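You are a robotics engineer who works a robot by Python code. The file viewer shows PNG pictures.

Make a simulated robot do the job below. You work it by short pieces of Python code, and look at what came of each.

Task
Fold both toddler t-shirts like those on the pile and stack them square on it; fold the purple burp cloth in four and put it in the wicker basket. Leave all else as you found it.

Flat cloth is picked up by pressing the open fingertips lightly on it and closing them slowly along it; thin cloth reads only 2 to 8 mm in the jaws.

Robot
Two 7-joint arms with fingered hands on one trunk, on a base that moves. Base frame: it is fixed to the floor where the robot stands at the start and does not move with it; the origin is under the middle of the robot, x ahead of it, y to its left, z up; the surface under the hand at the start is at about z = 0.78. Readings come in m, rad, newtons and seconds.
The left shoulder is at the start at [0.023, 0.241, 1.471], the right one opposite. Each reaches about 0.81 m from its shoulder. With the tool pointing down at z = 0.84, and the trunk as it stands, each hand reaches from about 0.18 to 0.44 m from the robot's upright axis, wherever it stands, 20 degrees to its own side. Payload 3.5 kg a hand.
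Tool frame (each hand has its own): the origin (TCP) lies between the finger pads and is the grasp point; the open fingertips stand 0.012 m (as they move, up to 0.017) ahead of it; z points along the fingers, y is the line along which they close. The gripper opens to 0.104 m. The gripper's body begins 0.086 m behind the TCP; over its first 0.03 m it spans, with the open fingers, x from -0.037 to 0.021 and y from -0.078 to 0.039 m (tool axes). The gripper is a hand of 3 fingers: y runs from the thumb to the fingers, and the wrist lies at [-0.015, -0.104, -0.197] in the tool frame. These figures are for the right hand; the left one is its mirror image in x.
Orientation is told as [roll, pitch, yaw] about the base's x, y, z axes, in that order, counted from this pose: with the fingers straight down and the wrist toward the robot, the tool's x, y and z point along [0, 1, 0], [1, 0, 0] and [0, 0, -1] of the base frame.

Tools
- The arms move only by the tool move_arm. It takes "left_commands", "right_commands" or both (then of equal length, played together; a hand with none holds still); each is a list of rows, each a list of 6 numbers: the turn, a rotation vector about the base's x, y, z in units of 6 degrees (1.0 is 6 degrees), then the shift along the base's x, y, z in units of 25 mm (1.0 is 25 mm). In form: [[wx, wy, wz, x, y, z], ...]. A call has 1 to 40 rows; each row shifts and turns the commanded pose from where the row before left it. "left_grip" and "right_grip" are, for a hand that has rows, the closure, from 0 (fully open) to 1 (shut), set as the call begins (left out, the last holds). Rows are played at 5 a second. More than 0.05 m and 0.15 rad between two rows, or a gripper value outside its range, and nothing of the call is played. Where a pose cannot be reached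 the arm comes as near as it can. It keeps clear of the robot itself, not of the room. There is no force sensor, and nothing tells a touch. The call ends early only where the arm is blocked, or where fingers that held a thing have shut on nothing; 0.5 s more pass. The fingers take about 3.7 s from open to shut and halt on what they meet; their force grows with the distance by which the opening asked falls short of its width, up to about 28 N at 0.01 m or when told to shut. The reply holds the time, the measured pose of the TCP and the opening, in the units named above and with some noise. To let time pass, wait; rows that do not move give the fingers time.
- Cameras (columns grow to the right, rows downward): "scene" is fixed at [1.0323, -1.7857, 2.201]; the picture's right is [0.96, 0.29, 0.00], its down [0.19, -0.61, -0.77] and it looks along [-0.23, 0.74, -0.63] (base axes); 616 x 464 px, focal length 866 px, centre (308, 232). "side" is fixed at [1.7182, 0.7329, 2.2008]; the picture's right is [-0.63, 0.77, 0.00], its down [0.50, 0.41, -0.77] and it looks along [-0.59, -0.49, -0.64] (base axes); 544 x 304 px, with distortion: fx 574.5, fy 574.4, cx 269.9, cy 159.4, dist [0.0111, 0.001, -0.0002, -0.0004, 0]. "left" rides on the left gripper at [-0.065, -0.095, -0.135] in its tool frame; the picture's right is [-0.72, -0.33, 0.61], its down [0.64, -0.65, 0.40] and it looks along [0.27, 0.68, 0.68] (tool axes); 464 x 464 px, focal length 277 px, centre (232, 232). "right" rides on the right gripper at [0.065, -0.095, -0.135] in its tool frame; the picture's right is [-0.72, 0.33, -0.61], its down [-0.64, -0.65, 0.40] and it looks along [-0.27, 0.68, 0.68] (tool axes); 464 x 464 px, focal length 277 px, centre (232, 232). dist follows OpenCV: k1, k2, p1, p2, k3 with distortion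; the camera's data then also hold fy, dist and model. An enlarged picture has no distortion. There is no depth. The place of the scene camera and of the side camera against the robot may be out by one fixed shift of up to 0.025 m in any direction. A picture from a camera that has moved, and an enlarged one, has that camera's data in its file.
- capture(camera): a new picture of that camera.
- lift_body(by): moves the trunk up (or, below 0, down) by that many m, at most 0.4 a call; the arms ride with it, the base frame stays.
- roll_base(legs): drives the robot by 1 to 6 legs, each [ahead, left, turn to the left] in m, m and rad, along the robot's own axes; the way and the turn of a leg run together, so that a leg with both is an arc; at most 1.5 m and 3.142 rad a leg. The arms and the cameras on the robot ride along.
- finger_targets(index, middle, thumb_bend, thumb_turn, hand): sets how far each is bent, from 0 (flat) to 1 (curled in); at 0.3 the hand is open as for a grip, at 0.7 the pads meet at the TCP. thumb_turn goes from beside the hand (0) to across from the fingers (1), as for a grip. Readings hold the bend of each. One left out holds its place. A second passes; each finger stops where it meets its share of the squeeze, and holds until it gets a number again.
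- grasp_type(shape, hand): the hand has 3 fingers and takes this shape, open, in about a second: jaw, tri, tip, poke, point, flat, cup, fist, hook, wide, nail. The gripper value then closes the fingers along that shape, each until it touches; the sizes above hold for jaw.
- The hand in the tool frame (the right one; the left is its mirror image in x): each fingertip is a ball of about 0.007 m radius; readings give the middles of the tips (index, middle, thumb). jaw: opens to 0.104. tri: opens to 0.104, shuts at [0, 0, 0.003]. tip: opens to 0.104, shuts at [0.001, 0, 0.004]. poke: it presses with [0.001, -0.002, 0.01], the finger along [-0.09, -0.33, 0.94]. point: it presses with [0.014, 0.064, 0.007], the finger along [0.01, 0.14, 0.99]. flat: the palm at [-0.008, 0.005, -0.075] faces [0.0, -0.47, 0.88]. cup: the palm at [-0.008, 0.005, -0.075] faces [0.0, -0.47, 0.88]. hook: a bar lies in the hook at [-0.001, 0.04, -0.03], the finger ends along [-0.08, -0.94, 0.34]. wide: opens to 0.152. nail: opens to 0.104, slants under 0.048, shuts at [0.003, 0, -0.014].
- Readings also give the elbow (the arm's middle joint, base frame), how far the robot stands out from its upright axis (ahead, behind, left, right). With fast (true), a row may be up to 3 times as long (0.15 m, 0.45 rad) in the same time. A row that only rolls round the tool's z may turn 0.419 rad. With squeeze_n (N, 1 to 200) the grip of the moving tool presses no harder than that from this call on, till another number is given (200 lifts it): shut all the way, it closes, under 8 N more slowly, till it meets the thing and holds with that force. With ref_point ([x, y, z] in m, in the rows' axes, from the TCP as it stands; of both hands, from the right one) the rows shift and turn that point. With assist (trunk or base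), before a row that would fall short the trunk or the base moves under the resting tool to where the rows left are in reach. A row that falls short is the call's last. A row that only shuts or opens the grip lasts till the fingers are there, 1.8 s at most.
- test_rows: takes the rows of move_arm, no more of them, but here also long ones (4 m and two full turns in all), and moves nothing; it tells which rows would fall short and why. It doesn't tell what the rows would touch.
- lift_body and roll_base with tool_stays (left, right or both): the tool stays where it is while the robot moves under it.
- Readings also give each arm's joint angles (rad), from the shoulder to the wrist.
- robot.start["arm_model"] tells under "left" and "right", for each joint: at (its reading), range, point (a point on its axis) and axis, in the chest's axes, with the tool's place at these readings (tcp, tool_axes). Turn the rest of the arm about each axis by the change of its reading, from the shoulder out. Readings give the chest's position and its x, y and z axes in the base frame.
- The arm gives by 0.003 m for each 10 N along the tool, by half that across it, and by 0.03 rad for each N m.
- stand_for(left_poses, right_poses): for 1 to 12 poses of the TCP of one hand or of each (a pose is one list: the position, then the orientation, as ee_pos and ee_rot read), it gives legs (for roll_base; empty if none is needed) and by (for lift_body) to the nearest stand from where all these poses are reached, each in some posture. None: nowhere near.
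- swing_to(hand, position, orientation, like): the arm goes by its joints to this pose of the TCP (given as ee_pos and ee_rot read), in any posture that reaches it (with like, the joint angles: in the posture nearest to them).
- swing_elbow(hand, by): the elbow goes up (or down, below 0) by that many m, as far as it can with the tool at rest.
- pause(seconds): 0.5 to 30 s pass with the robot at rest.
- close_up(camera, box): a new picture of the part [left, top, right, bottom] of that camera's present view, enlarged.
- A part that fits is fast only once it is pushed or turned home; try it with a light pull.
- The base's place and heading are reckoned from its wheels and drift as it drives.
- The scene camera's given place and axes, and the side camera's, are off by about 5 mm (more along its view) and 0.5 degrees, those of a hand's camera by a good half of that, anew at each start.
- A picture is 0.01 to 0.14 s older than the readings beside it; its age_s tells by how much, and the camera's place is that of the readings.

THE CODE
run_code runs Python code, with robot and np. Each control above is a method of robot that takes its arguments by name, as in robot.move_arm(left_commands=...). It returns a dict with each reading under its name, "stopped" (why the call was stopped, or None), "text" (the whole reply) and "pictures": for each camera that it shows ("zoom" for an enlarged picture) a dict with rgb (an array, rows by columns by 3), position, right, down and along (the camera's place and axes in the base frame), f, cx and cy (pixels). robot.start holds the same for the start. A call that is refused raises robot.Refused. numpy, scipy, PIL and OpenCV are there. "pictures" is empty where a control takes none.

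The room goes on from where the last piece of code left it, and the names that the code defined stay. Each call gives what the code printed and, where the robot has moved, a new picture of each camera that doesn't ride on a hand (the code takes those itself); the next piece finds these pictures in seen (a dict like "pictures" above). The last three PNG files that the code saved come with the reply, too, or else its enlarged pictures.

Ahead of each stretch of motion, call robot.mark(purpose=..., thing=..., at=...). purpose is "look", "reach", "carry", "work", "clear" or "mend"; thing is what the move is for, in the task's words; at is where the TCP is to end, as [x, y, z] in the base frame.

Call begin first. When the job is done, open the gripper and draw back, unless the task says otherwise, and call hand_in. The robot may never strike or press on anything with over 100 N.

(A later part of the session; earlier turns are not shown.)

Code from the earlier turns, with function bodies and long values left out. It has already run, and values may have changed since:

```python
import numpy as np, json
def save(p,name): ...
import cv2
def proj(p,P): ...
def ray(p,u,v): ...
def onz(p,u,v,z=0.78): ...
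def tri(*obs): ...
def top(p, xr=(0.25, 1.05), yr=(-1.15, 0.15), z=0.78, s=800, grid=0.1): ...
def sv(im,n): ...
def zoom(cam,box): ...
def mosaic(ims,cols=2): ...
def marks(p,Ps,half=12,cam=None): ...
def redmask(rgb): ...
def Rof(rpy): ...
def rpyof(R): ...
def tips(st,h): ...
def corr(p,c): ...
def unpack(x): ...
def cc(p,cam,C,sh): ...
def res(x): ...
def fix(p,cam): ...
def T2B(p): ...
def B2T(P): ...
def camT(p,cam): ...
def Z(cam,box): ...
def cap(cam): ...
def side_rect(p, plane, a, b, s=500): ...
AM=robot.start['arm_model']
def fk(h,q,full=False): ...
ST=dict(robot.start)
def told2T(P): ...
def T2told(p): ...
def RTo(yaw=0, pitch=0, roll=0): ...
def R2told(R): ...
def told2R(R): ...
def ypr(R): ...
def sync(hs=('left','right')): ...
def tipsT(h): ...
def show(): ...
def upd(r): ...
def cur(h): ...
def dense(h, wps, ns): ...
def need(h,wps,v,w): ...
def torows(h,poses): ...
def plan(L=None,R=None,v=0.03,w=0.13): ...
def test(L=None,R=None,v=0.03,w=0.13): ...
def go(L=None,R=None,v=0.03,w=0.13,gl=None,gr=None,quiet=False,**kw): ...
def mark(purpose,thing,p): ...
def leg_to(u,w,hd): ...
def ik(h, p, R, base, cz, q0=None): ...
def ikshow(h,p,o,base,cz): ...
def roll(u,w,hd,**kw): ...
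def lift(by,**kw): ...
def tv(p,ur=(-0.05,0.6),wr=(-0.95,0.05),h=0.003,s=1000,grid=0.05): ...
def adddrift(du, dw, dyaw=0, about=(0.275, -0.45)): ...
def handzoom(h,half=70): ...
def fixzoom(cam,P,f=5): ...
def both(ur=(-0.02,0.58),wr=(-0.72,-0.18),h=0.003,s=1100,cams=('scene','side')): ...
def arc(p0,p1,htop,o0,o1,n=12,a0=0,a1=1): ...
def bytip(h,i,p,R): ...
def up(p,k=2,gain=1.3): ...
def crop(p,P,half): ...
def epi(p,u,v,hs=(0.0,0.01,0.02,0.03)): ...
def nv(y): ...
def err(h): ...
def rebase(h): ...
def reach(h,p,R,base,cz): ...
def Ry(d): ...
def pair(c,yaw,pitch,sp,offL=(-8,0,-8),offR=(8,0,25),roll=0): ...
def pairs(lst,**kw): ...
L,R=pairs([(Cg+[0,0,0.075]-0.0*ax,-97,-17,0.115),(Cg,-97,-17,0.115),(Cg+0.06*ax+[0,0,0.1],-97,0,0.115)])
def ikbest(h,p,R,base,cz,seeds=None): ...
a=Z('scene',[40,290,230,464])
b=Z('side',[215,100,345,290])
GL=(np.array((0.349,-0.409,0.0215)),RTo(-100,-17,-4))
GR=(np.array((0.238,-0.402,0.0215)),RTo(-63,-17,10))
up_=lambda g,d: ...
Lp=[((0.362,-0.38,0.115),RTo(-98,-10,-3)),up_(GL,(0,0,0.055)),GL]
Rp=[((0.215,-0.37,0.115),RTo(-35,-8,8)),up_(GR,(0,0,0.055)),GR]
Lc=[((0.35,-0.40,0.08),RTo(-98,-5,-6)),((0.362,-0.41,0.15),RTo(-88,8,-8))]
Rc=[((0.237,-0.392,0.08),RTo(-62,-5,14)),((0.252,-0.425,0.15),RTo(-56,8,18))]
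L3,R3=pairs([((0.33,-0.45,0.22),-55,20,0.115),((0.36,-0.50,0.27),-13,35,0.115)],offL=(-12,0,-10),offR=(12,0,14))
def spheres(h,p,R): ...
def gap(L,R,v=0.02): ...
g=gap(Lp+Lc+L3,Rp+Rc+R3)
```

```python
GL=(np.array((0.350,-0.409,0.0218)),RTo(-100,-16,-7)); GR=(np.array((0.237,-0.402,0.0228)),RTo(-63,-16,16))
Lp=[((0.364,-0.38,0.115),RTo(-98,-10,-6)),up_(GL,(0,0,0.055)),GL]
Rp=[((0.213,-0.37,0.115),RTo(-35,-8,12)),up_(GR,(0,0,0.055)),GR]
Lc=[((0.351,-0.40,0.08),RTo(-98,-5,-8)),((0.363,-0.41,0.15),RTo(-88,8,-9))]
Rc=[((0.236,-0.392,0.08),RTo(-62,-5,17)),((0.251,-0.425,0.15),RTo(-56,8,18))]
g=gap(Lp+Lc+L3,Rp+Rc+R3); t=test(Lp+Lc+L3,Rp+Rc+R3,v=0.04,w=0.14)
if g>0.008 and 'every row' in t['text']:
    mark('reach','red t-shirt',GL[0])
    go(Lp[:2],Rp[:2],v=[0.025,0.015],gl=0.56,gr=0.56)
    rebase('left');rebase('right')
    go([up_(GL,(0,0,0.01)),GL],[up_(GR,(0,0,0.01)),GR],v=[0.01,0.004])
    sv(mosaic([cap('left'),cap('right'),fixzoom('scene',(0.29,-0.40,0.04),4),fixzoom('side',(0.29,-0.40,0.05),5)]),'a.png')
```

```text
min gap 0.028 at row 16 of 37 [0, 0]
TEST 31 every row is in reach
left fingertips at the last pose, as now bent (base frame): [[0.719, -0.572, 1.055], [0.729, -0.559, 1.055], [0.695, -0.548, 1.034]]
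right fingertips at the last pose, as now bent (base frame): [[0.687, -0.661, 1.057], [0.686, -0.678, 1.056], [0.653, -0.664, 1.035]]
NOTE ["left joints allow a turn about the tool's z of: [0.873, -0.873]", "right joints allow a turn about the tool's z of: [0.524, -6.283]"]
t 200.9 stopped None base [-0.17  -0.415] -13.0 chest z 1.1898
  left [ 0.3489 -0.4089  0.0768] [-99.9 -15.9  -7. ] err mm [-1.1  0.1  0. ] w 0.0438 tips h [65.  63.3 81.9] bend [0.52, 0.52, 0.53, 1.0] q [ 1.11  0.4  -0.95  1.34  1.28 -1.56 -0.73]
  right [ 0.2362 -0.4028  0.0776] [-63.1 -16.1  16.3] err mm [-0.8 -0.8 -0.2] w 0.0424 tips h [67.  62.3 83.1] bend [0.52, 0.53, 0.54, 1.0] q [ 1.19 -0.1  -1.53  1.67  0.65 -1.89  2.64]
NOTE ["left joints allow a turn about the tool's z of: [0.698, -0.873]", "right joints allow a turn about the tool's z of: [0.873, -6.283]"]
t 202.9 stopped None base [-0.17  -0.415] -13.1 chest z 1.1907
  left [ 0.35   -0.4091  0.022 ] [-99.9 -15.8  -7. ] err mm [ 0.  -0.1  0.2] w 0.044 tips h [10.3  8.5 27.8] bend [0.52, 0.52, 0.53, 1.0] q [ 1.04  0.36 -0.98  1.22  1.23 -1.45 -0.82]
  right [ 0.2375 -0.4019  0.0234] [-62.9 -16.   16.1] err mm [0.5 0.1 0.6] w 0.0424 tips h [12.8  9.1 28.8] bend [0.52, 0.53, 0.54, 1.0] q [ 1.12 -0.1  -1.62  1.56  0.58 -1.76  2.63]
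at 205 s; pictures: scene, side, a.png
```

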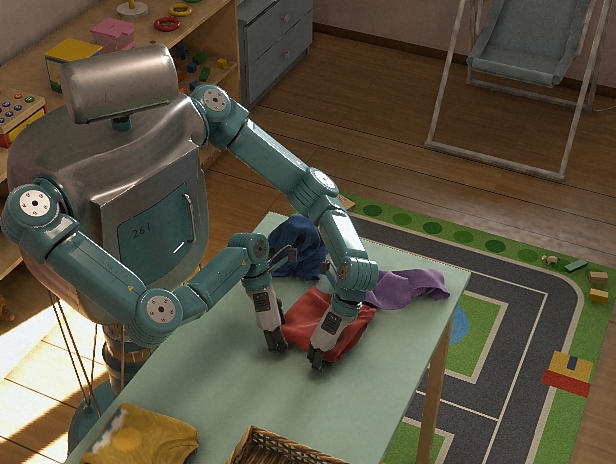

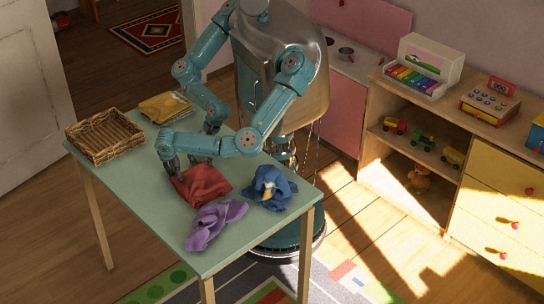

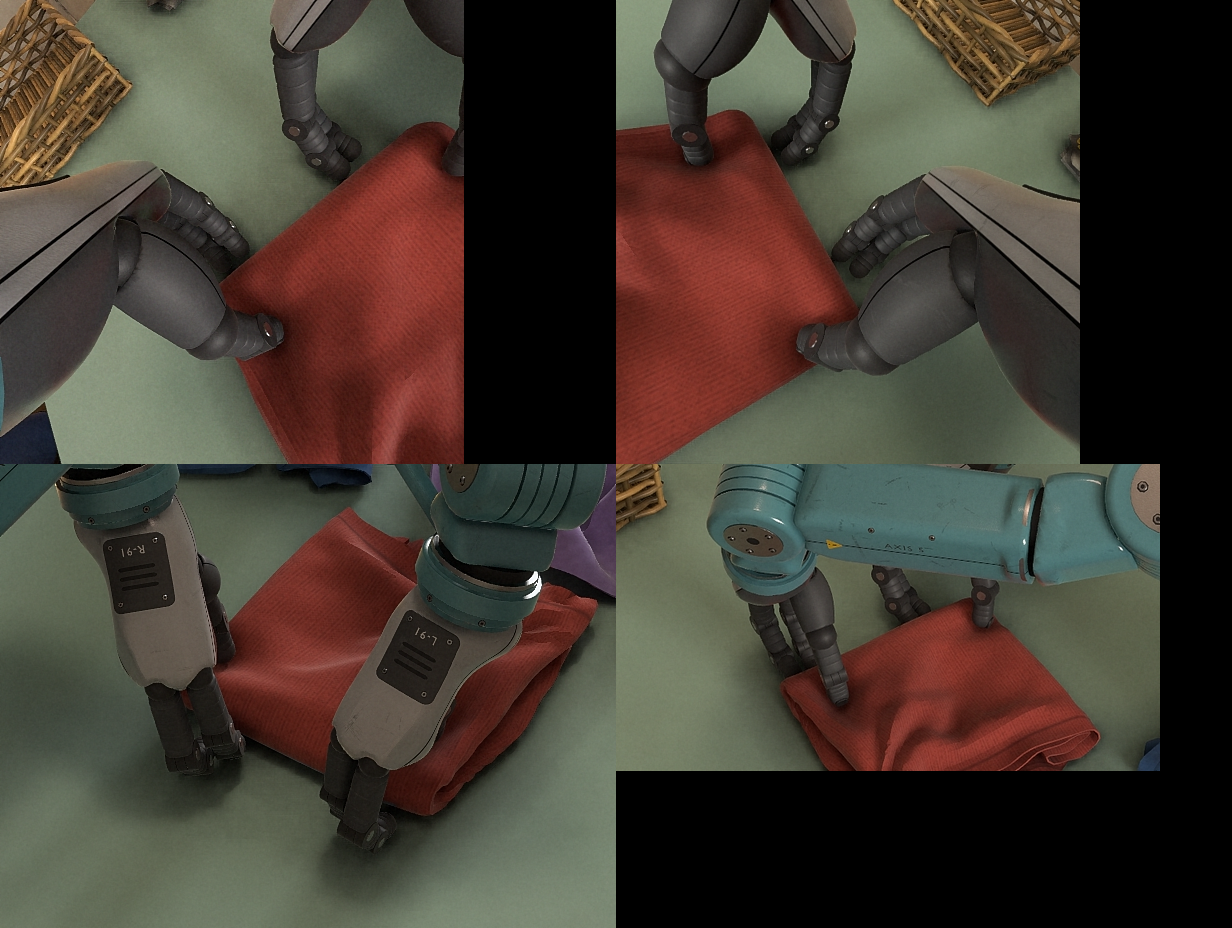

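```python
gl_=(GL[0]-0.018*nv(-100)+[0,0,-0.003],GL[1]); gr_=(GR[0]-0.016*nv(-63)+[0,0,-0.003],GR[1])
mark('carry','red t-shirt',(0.045,-0.748,0.06))
go([gl_]*4,[gr_]*4,v=0.0026,gl=1,gr=1)
a=cap('left');b=cap('right')
Lc=[((0.352,-0.39,0.06),RTo(-99,-8,-8))]
Rc=[((0.235,-0.381,0.06),RTo(-64,-8,17))]
go(Lc,Rc,v=0.009)
sv(mosaic([a,b,cap('left'),cap('right'),fixzoom('scene',(0.29,-0.38,0.04),4),fixzoom('side',(0.29,-0.36,0.05),5)]),'a.png')
```

```text
NOTE ["left joints allow a turn about the tool's z of: [0.698, -0.873]", "right joints allow a turn about the tool's z of: [0.873, -6.283]"]
t 208.1 stopped None base [-0.17  -0.415] -13.0 chest z 1.1906
  left [ 0.3524 -0.3918  0.0191] [-99.8 -15.9  -7.1] err mm [-0.7 -0.5  0.3] w 0.0 tips h [15.2 13.5 19.8] bend [0.69, 0.71, 0.68, 1.0] q [ 1.03  0.4  -0.96  1.23  1.25 -1.46 -0.85]
  right [ 0.2304 -0.3876  0.0202] [-62.9 -16.   16.2] err mm [0.7 0.2 0.4] w 0.0 tips h [15.2 10.4 18.4] bend [0.67, 0.7, 0.7, 1.0] q [ 1.1  -0.14 -1.63  1.53  0.56 -1.77  2.65]
NOTE ["left joints allow a turn about the tool's z of: [0.873, -1.047]", "right joints allow a turn about the tool's z of: [0.524, -6.283]"]
t 209.7 stopped None base [-0.17  -0.415] -13.1 chest z 1.1906
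  left [ 0.3519 -0.39    0.059 ] [-99.   -8.1  -8. ] err mm [-0.1  0.  -1. ] w 0.0 tips h [55.6 53.4 57.4] bend [0.69, 0.71, 0.68, 1.0] q [ 1.03  0.48 -0.89  1.32  1.38 -1.47 -0.85]
  right [ 0.2349 -0.3804  0.0601] [-63.9  -7.9  17.1] err mm [-0.1  0.6  0.1] w 0.0 tips h [56.1 50.6 56.6] bend [0.66, 0.7, 0.7, 1.0] q [ 1.16 -0.25 -1.63  1.51  0.55 -1.94  2.66]
at 210 s; pictures: scene, side, a.png
```

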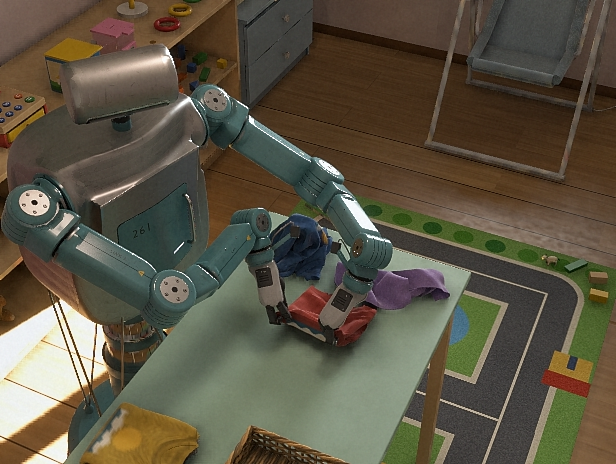

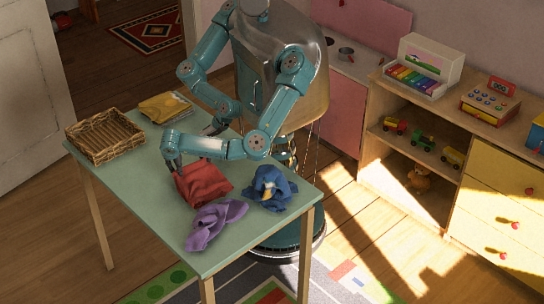

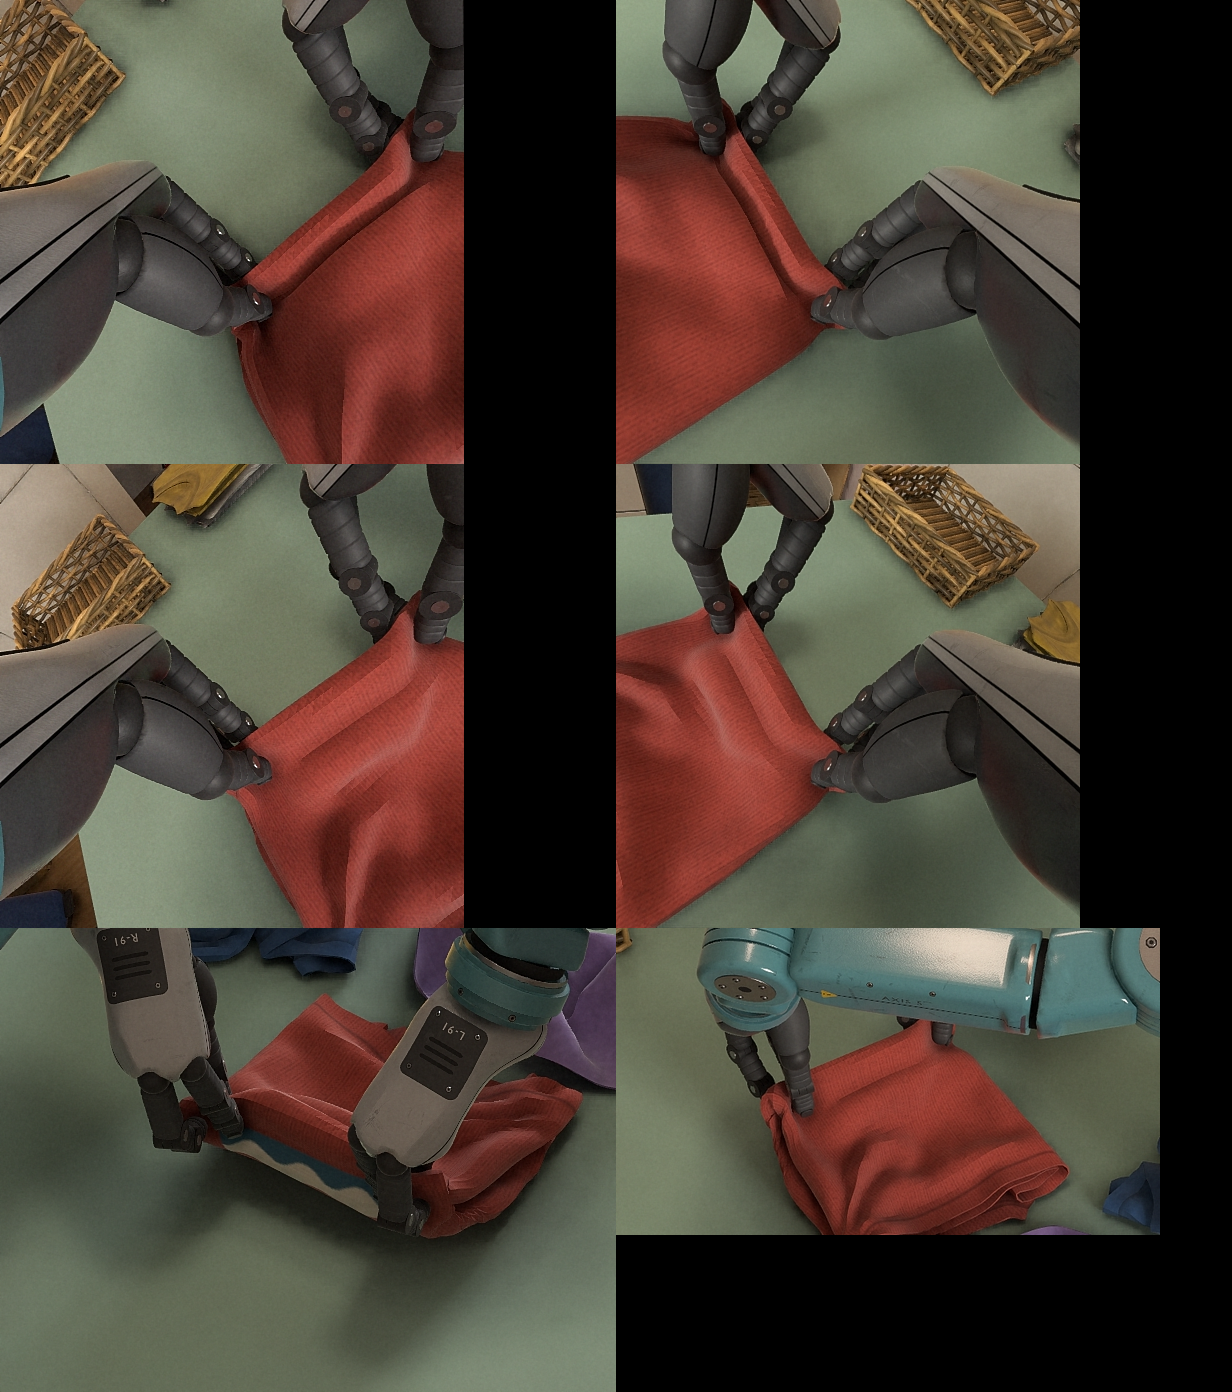

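```python
Lc=[((0.365,-0.41,0.15),RTo(-90,6,-9))]
Rc=[((0.246,-0.42,0.15),RTo(-57,6,18))]
OFF=dict(offL=(-12,0,-10),offR=(12,0,14))
L3,R3=pairs([((0.32,-0.44,0.215),-62,16,0.12),((0.345,-0.49,0.26),-35,26,0.12),((0.36,-0.535,0.275),-13,32,0.12)],**OFF)
g=gap(Lc+L3,Rc+R3); t=test(Lc+L3,Rc+R3,v=0.02,w=0.1)
if g>0.008 and 'every row' in t['text']:
    go(Lc+L3,Rc+R3,v=0.018,w=0.09)
    sv(mosaic([cap('left'),cap('right'),fixzoom('scene',(0.36,-0.53,0.19),3),fixzoom('side',(0.36,-0.53,0.19),3.5)]),'a.png')
```

```text
min gap 0.039 at row 11 of 19 [0, 0]
TEST 20 every row is in reach
left fingertips at the last pose, as now bent (base frame): [[0.705, -0.598, 1.052], [0.717, -0.581, 1.051], [0.697, -0.584, 1.043]]
right fingertips at the last pose, as now bent (base frame): [[0.67, -0.694, 1.053], [0.668, -0.715, 1.051], [0.655, -0.699, 1.044]]
NOTE ["left joints allow a turn about the tool's z of: [4.189, -1.222]", "right joints allow a turn about the tool's z of: [1.745, -6.109]"]
t 214.9 stopped None base [-0.17  -0.415] -13.0 chest z 1.1894
  left [ 0.3728 -0.4776  0.2748] [-27.   31.1  -2.8] err mm [-0.7 -1.1 -0.2] w 0.0 tips h [273.3 271.9 264.5] bend [0.7, 0.69, 0.68, 1.0] q [ 0.89  0.36 -0.72  2.2   0.16 -1.46  0.72]
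  right [ 0.3458 -0.5934  0.2752] [ 1.3 31.6  6.4] err mm [-0.7  0.1  0.2] w 0.0 tips h [275.3 272.2 266.3] bend [0.66, 0.7, 0.7, 1.0] q [ 2.02  0.65 -1.99  2.2   0.32 -1.07  1.85]
at 216 s; pictures: scene, side, a.png
```

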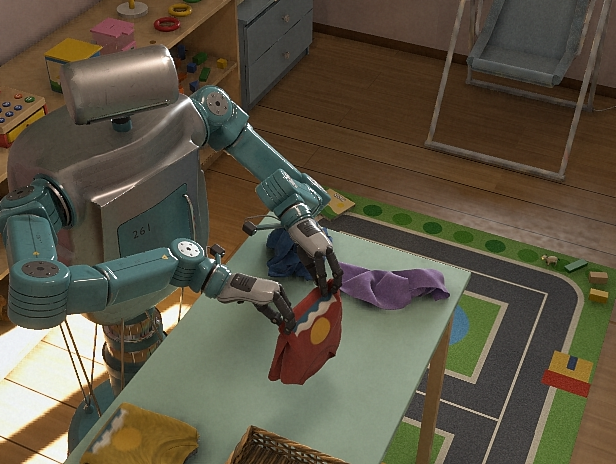

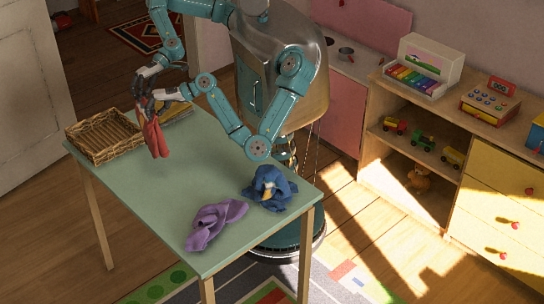

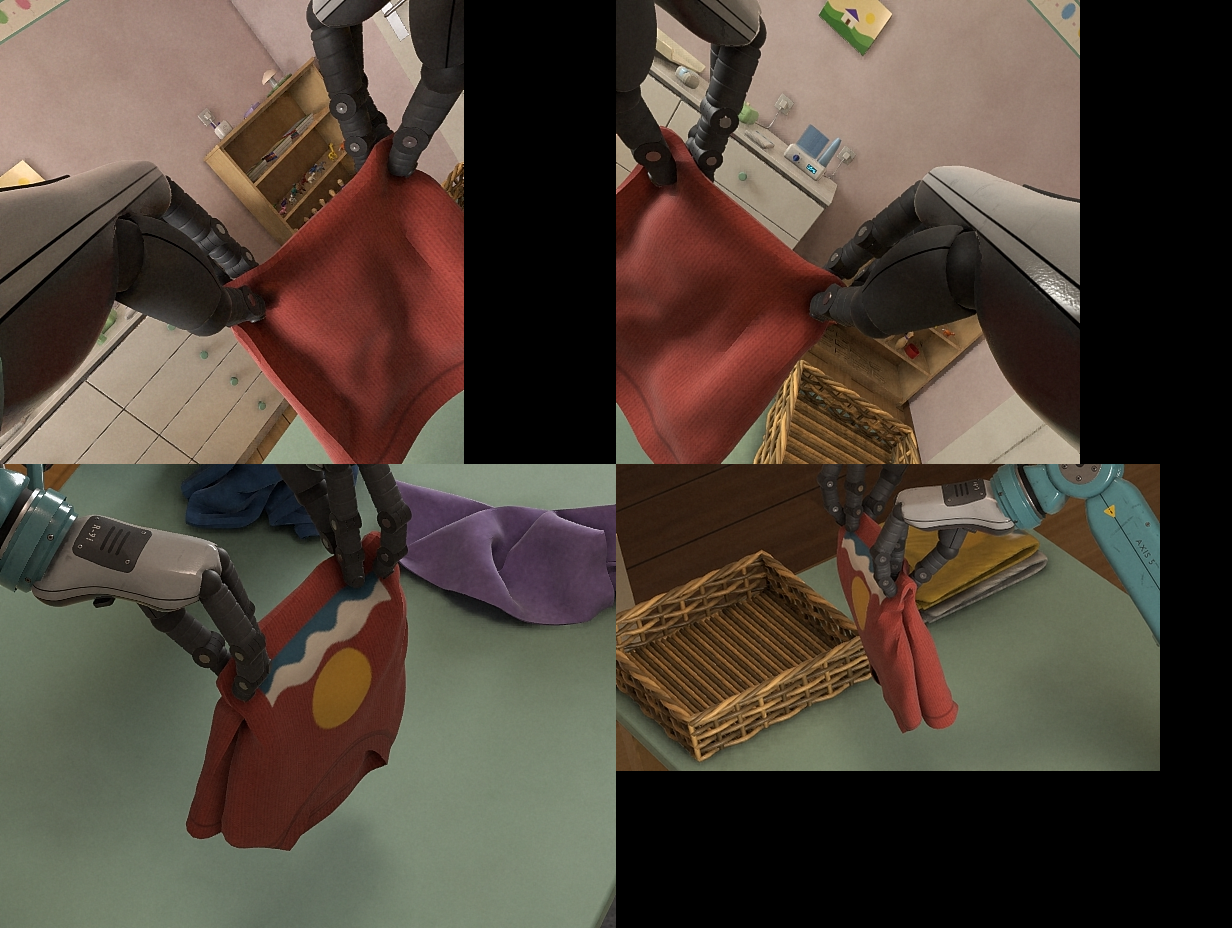

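```python
r=roll(-0.385,-0.805,0)
cl=cap('left');cr=cap('right')
sv(mosaic([cl,cr,fixzoom('scene',(0.15,-0.8,0.19),3),fixzoom('side',(0.15,-0.8,0.15),4)]),'a.png')
def tipcheck(cam,hs=('left','right'),f=6):
    P=np.mean([told2T(ST[h+'_ee_pos']) for h in hs],0); z=up(fixzoom(cam,P,f),1.5,1.6); im=z['rgb'].copy()
    for h in hs:
        for t in tipsT(h):
            u,v=proj(z,t); cv2.circle(im,(int(u),int(v)),int(0.007*z['f']/np.linalg.norm(t-z['position'])),(0,255,0),1)
    return im
sv(mosaic([tipcheck('scene',f=4),tipcheck('side')],1),'b.png')
```

```text
t 219.0 stopped None base [-0.381 -0.811] 0.7 chest z 1.1894
  left [ 0.1639 -0.7393  0.2744] [-13.2  31.   -2.7] err mm [0. 0. 0.] w 0.0 tips h [271.9 271.5 263.5] bend [0.7, 0.69, 0.68, 1.0] q [ 0.89  0.37 -0.71  2.2   0.16 -1.45  0.71]
  right [ 0.1651 -0.8587  0.2746] [15.  31.4  6.6] err mm [0. 0. 0.] w 0.0 tips h [274.6 272.4 265.7] bend [0.66, 0.7, 0.7, 1.0] q [ 2.02  0.64 -1.99  2.2   0.32 -1.07  1.85]
at 222 s; pictures: scene, side, a.png, b.png
```

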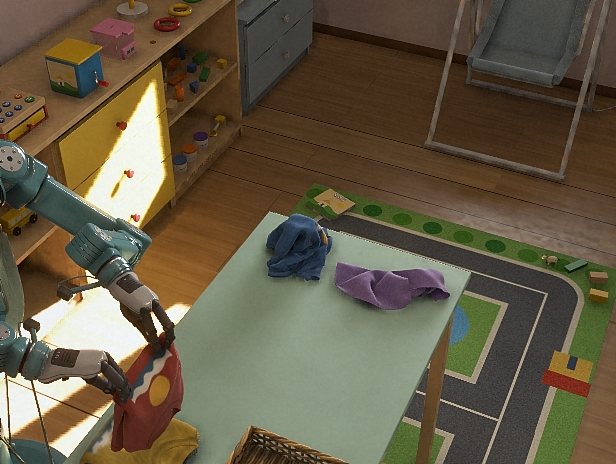

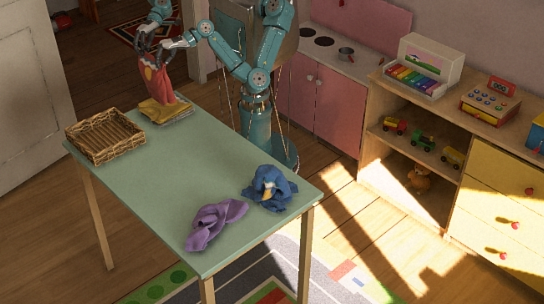

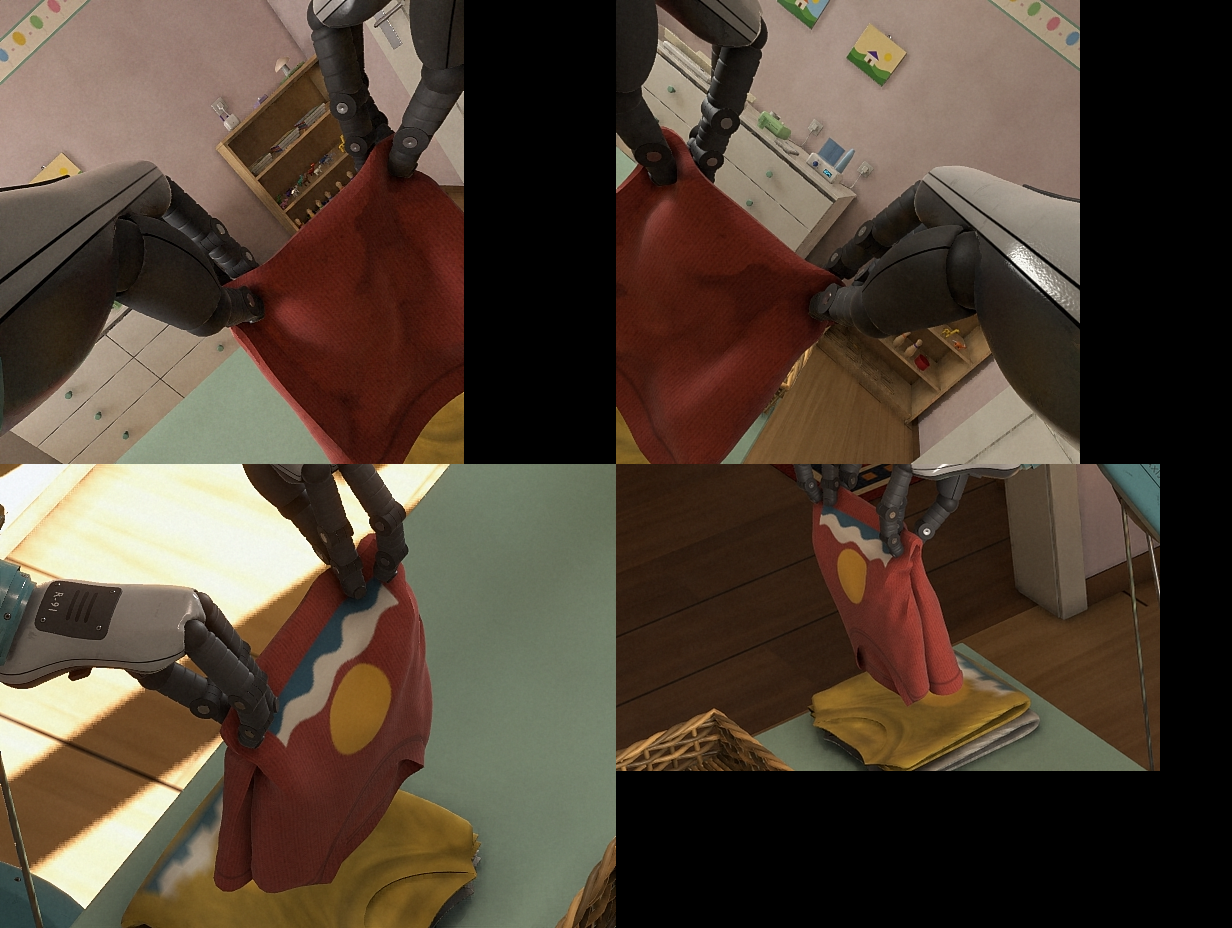

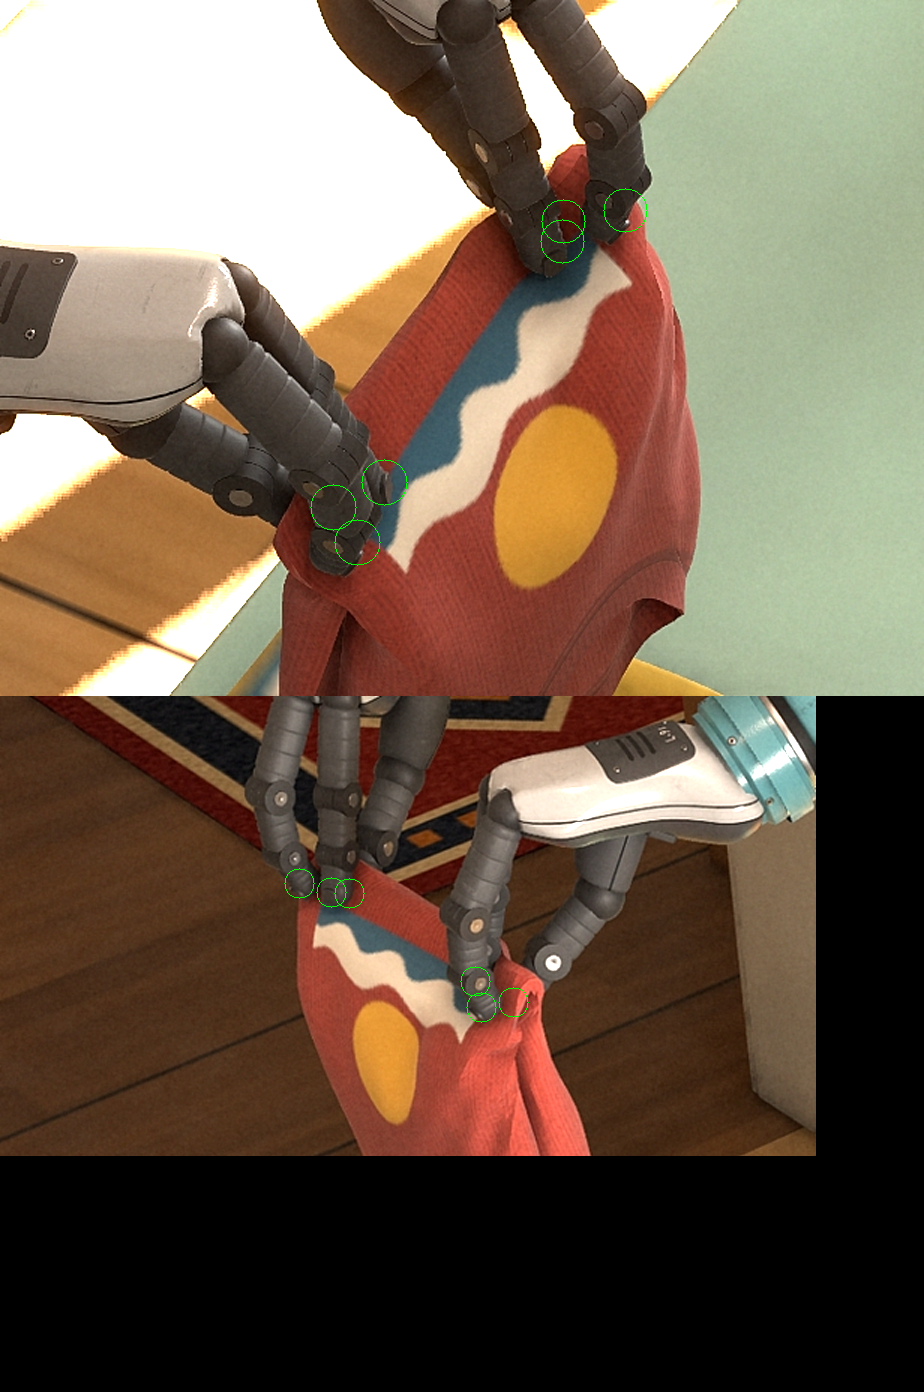

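```python
adddrift(-0.005,-0.004)
def onw(p,u,v,w):
    d=ray(p,u,v); return p['position']+d*(w-p['position'][1])/d[1]
def onu(p,u,v,uu):
    d=ray(p,u,v); return p['position']+d*(uu-p['position'][0])/d[0]
zs=fixzoom('side',(0.15,-0.8,0.15),4); zc=fixzoom('scene',(0.15,-0.8,0.19),3)
for w in(-0.72,-0.735): print(w,'hemL',onw(zs,338,228,w).round(3),'shoulderL',onw(zs,300,238,w).round(3))
for w in(-0.87,-0.885): print(w,'hemR',onw(zc,228,424,w).round(3),'shoulderR',onw(zc,270,427,w).round(3))
print('neck tip R?',tri((zc,332,420),(zs,245,205)),'neck tip L',tri((zc,423,305),(zs,297,238)))
print('sun',tri((zc,361,246),(zs,236,111)))
for h in('left','right'): print(h,told2T(ST[h+'_ee_pos']))
```

```text
-0.72 hemL [ 0.134 -0.72   0.094] shoulderL [ 0.18  -0.72   0.103]
-0.735 hemL [ 0.125 -0.735  0.082] shoulderL [ 0.171 -0.735  0.091]
-0.87 hemR [ 0.124 -0.87   0.099] shoulderR [ 0.158 -0.87   0.115]
-0.885 hemR [ 0.139 -0.885  0.126] shoulderR [ 0.172 -0.885  0.141]
neck tip R? (array([ 0.17341271, -0.8319399 ,  0.08438636]), [np.float64(7.126937101962549e-06), np.float64(7.12693710195671e-06)]) neck tip L (array([ 0.17778895, -0.73399485,  0.09193451]), [np.float64(0.0030510031711238226), np.float64(0.003051003171123748)])
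sun (array([ 0.18759233, -0.7962917 ,  0.21930488]), [np.float64(0.0006359281327613614), np.float64(0.000635928132761179)])
left [ 0.15886078 -0.74334892  0.2744    ]
right [ 0.16008874 -0.86273992  0.2746    ]
at 227 s; pictures: 536_zoom.png, 537_zoom.png
```

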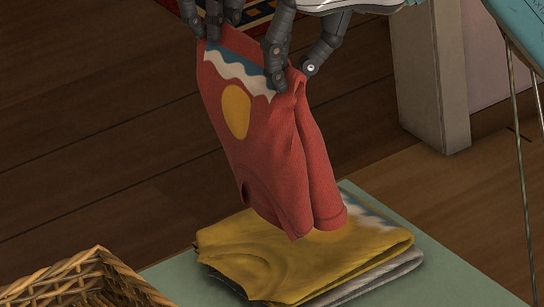

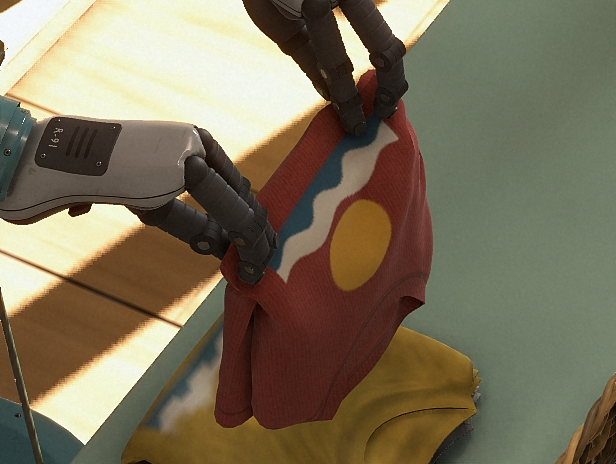

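```python
PA=[((0.232,-0.814,0.232),0,50,0.12)]
PB=[((0.222,-0.814,0.213),0,52,0.12),((0.195,-0.813,0.203),0,54,0.12),((0.16,-0.811,0.186),0,56,0.12),((0.12,-0.809,0.157),0,58,0.12)]
PC=[((0.085,-0.808,0.12),0,60,0.12),((0.06,-0.807,0.086),0,62,0.12),((0.046,-0.806,0.064),0,63,0.12)]
L,R=pairs(PA+PB+PC,**OFF); g=gap(L,R); t=test(L,R,v=0.02,w=0.1)
L,R=pairs(PA,**OFF); go(L,R,v=0.014,w=0.07)
zs=fixzoom('side',(0.2,-0.8,0.11),4.5); zc=fixzoom('scene',(0.2,-0.8,0.13),3.5)
sv(mosaic([cap('left'),cap('right'),zc,zs]),'a.png')
```

```text
min gap 0.042 at row 0 of 22 [0, 0]
TEST 22 every row is in reach
left fingertips at the last pose, as now bent (base frame): [[0.35, -0.815, 0.842], [0.362, -0.797, 0.847], [0.347, -0.801, 0.831]]
right fingertips at the last pose, as now bent (base frame): [[0.338, -0.917, 0.846], [0.34, -0.938, 0.847], [0.33, -0.925, 0.832]]
NOTE ["left joints allow a turn about the tool's z of: [1.222, -0.873]", "right joints allow a turn about the tool's z of: [2.094, -5.585]"]
t 232.6 stopped None base [-0.386 -0.815] 0.7 chest z 1.1886
  left [ 0.2317 -0.7555  0.2316] [-18.3  48.6   4. ] err mm [-0.3 -1.5 -0.4] w 0.0 tips h [231.2 232.6 221.3] bend [0.7, 0.68, 0.68, 1.0] q [ 0.73  0.34 -0.77  1.91 -0.26 -0.85  0.79]
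  right [ 0.231  -0.8747  0.2322] [18.4 48.3  0.2] err mm [-1.  -0.7  0.2] w 0.0 tips h [234.4 233.2 221.6] bend [0.65, 0.7, 0.7, 1.0] q [ 1.74  0.6  -2.03  1.94 -0.29 -1.07  2.  ]
at 234 s; pictures: scene, side, a.png
```

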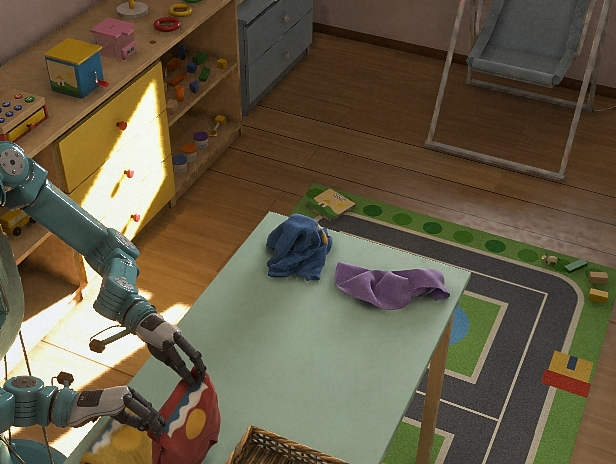

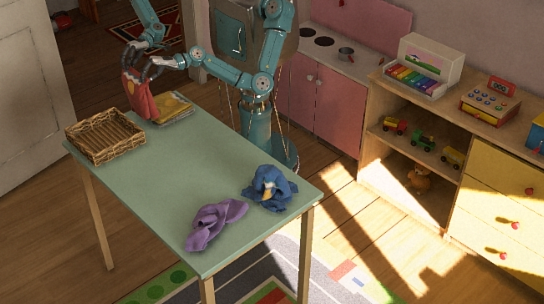

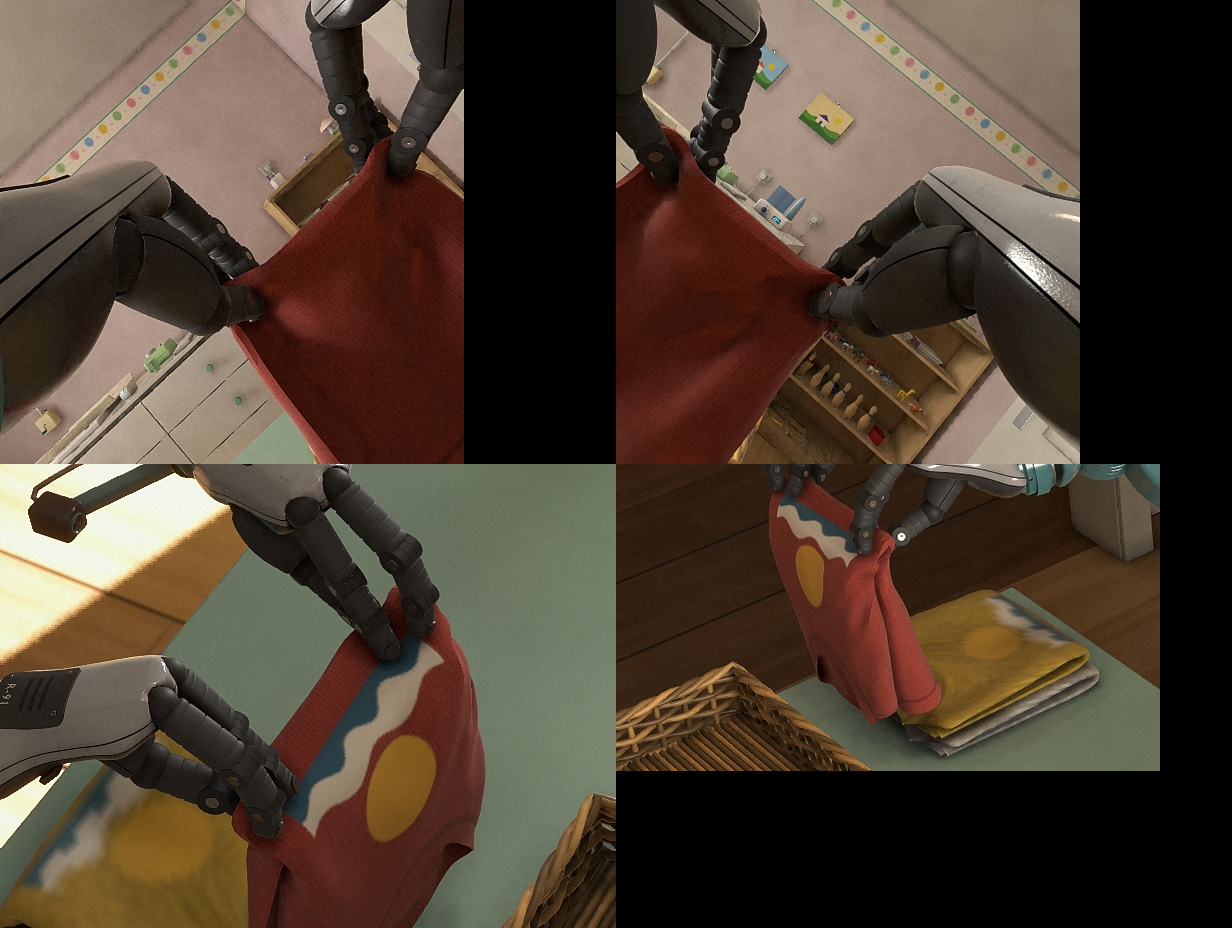

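```python
show()
print(PB,PC,OFF)
import inspect
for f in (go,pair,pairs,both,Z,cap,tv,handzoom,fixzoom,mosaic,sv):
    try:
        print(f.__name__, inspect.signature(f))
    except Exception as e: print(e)
a=cap('scene'); b=cap('side')
sv(up(a,2),'a.png'); sv(up(b,2),'b.png')
```

```text
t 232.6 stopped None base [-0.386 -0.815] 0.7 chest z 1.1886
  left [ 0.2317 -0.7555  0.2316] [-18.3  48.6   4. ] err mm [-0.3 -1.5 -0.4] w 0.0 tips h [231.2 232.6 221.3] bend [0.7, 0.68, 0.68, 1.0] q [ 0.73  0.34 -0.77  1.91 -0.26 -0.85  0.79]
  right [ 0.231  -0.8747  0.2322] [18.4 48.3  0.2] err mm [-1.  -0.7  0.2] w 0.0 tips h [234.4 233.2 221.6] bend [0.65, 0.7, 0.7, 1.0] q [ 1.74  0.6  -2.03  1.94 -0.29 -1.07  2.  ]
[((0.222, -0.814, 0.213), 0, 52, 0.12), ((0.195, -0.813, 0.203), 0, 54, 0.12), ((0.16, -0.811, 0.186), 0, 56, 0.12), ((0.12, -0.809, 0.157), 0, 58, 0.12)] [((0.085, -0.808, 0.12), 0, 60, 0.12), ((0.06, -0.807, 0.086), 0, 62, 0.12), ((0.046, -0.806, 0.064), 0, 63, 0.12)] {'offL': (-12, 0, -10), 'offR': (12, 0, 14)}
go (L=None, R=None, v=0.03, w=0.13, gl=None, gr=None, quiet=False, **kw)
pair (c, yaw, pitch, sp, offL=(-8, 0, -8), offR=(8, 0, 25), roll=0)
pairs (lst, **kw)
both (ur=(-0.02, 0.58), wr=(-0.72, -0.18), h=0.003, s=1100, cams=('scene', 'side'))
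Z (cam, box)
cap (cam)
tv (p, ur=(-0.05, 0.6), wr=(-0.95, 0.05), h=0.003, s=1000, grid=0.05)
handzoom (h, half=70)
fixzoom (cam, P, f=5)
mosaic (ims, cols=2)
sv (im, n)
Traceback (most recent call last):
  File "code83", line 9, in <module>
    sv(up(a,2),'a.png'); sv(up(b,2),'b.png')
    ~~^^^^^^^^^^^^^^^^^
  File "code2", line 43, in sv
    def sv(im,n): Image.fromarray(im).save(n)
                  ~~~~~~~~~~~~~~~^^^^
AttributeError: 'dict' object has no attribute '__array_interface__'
at 234 s; pictures: none, as the robot has not moved
```

```python
x=up(a,2); print(type(x), x.keys() if isinstance(x,dict) else x.shape)
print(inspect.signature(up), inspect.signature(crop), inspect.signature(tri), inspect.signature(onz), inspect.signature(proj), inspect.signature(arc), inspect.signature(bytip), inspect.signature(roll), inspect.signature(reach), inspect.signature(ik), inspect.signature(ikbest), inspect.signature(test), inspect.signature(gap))
sv(up(a,2)['rgb'],'a.png'); sv(up(b,2)['rgb'],'b.png')
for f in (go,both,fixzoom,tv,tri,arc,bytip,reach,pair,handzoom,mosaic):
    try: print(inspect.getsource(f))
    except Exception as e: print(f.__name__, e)
```

```text
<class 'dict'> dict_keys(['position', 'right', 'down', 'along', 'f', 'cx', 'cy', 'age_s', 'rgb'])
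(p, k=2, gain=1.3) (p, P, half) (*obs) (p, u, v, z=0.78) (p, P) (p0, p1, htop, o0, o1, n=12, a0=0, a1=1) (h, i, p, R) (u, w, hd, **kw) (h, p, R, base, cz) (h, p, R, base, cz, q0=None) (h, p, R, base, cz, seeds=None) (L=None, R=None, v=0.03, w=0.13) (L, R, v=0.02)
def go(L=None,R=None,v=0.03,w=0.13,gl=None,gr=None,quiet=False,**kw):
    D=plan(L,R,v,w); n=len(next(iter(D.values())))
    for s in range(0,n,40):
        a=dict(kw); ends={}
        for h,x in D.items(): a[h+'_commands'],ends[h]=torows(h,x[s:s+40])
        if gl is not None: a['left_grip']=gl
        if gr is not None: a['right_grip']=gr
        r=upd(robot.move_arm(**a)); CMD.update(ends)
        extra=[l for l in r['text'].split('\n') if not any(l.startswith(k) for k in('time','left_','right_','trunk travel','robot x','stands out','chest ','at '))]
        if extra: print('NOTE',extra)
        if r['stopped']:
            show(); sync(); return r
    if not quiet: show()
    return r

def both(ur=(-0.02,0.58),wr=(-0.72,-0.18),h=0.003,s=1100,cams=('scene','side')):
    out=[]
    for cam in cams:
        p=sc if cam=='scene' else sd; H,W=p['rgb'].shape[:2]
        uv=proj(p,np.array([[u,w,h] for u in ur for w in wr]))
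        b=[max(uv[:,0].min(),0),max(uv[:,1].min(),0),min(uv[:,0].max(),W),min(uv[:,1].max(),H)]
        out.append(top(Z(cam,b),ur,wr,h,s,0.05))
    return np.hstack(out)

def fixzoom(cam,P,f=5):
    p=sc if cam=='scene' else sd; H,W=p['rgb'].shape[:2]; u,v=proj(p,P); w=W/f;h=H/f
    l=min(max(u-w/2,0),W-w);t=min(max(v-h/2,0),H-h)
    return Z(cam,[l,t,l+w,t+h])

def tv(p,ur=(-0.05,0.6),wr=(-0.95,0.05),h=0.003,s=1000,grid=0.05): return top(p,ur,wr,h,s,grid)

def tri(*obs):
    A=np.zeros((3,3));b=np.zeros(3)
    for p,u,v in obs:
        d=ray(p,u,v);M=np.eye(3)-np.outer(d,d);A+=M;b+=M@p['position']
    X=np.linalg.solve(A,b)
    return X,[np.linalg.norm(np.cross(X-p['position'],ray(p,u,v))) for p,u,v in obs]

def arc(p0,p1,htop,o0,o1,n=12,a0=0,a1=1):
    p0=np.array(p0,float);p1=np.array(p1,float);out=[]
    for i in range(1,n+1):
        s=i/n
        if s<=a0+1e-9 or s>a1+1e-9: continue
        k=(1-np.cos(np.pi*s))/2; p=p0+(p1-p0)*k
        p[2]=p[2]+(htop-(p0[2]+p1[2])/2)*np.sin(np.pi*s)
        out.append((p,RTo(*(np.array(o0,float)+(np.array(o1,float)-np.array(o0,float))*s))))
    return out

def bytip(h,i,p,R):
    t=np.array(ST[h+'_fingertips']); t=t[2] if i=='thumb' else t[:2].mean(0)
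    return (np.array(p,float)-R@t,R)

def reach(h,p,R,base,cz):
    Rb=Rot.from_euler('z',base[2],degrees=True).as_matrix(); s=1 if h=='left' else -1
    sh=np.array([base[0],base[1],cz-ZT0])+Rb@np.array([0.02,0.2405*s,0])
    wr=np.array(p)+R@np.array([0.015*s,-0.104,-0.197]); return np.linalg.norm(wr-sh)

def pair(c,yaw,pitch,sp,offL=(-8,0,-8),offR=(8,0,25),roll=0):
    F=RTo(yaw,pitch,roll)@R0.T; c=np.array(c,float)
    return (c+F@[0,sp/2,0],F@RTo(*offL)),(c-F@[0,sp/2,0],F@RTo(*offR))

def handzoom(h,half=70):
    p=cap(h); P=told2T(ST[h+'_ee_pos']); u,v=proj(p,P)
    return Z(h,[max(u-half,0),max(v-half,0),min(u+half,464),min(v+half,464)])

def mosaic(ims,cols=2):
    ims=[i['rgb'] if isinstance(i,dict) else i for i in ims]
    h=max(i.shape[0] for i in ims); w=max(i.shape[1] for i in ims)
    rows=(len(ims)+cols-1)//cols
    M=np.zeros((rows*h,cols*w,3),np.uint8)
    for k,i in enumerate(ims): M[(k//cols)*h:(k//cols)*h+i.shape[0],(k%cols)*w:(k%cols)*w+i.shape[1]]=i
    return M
at 234 s; pictures: a.png, b.png
```

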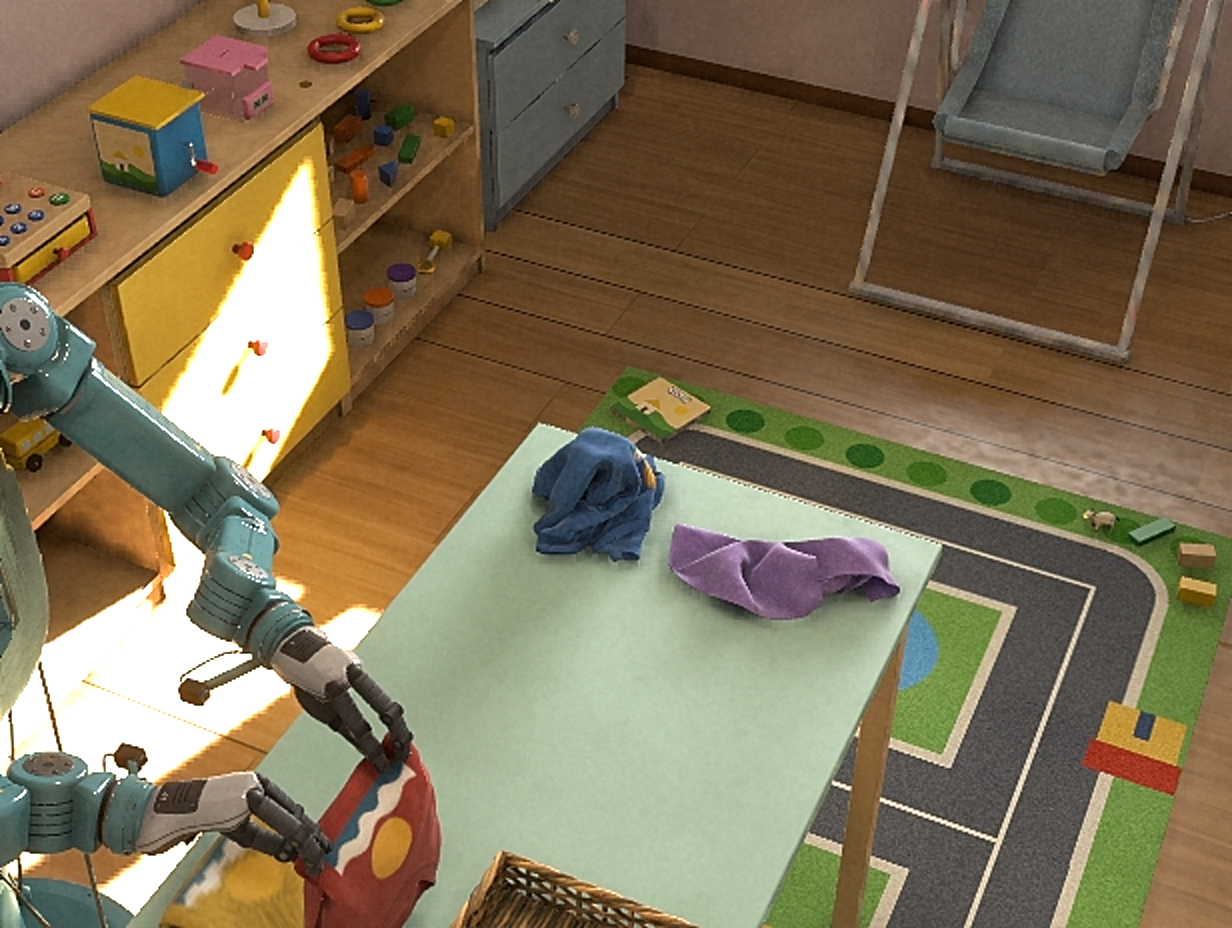

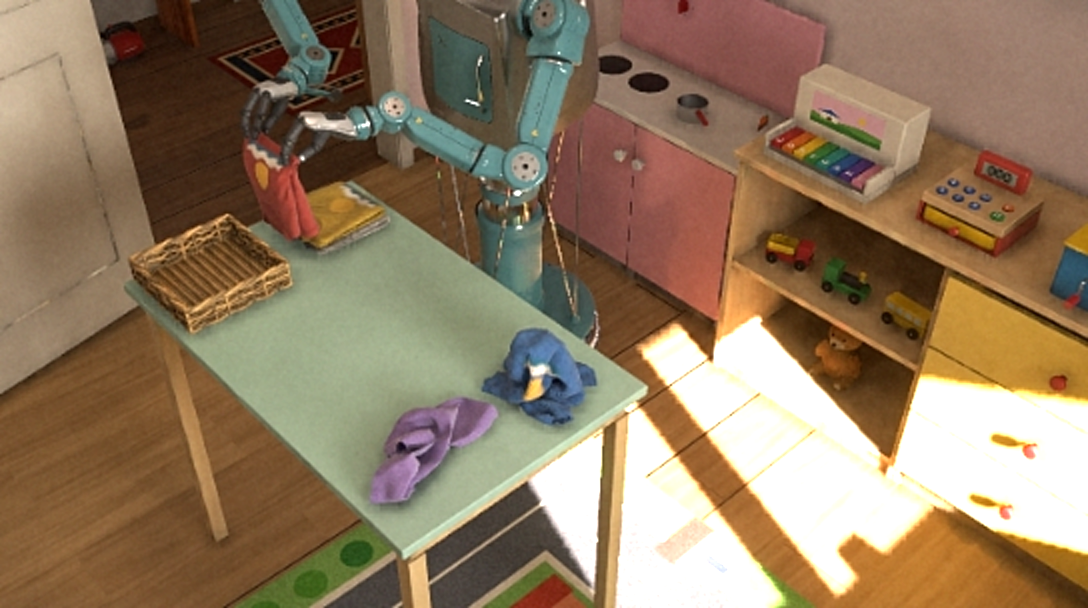

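```python
mark('carry','red toddler t-shirt',(0.046,-0.806,0.064))
L,R=pairs(PB,**OFF)
r=go(L,R,v=0.014)
z1=fixzoom('side',(0.15,-0.8,0.08),4); 
l=cap('left'); rr=cap('right')
sv(z1['rgb'],'a.png'); sv(mosaic([up(l,1.5),up(rr,1.5)]),'b.png')
```

```text
NOTE ["left joints allow a turn about the tool's z of: [5.411, -0.524]", "right joints allow a turn about the tool's z of: [2.269, -1.92]"]
t 237.3 stopped None base [-0.386 -0.815] 0.7 chest z 1.189
  left [ 0.1193 -0.7499  0.1567] [-21.6  55.9   8.3] err mm [-0.7 -0.9 -0.3] w 0.0 tips h [156.7 159.3 145.9] bend [0.7, 0.68, 0.68, 1.0] q [ 0.2   0.37 -0.73  2.11 -0.88 -0.62  1.02]
  right [ 0.119  -0.8696  0.1569] [21.5 56.  -4.3] err mm [-1.  -0.6 -0.1] w 0.0 tips h [160.1 159.3 146.6] bend [0.65, 0.7, 0.7, 1.0] q [ 1.44  0.56 -2.16  2.12 -0.73 -1.52  1.99]
at 238 s; pictures: scene, side, a.png, b.png
```

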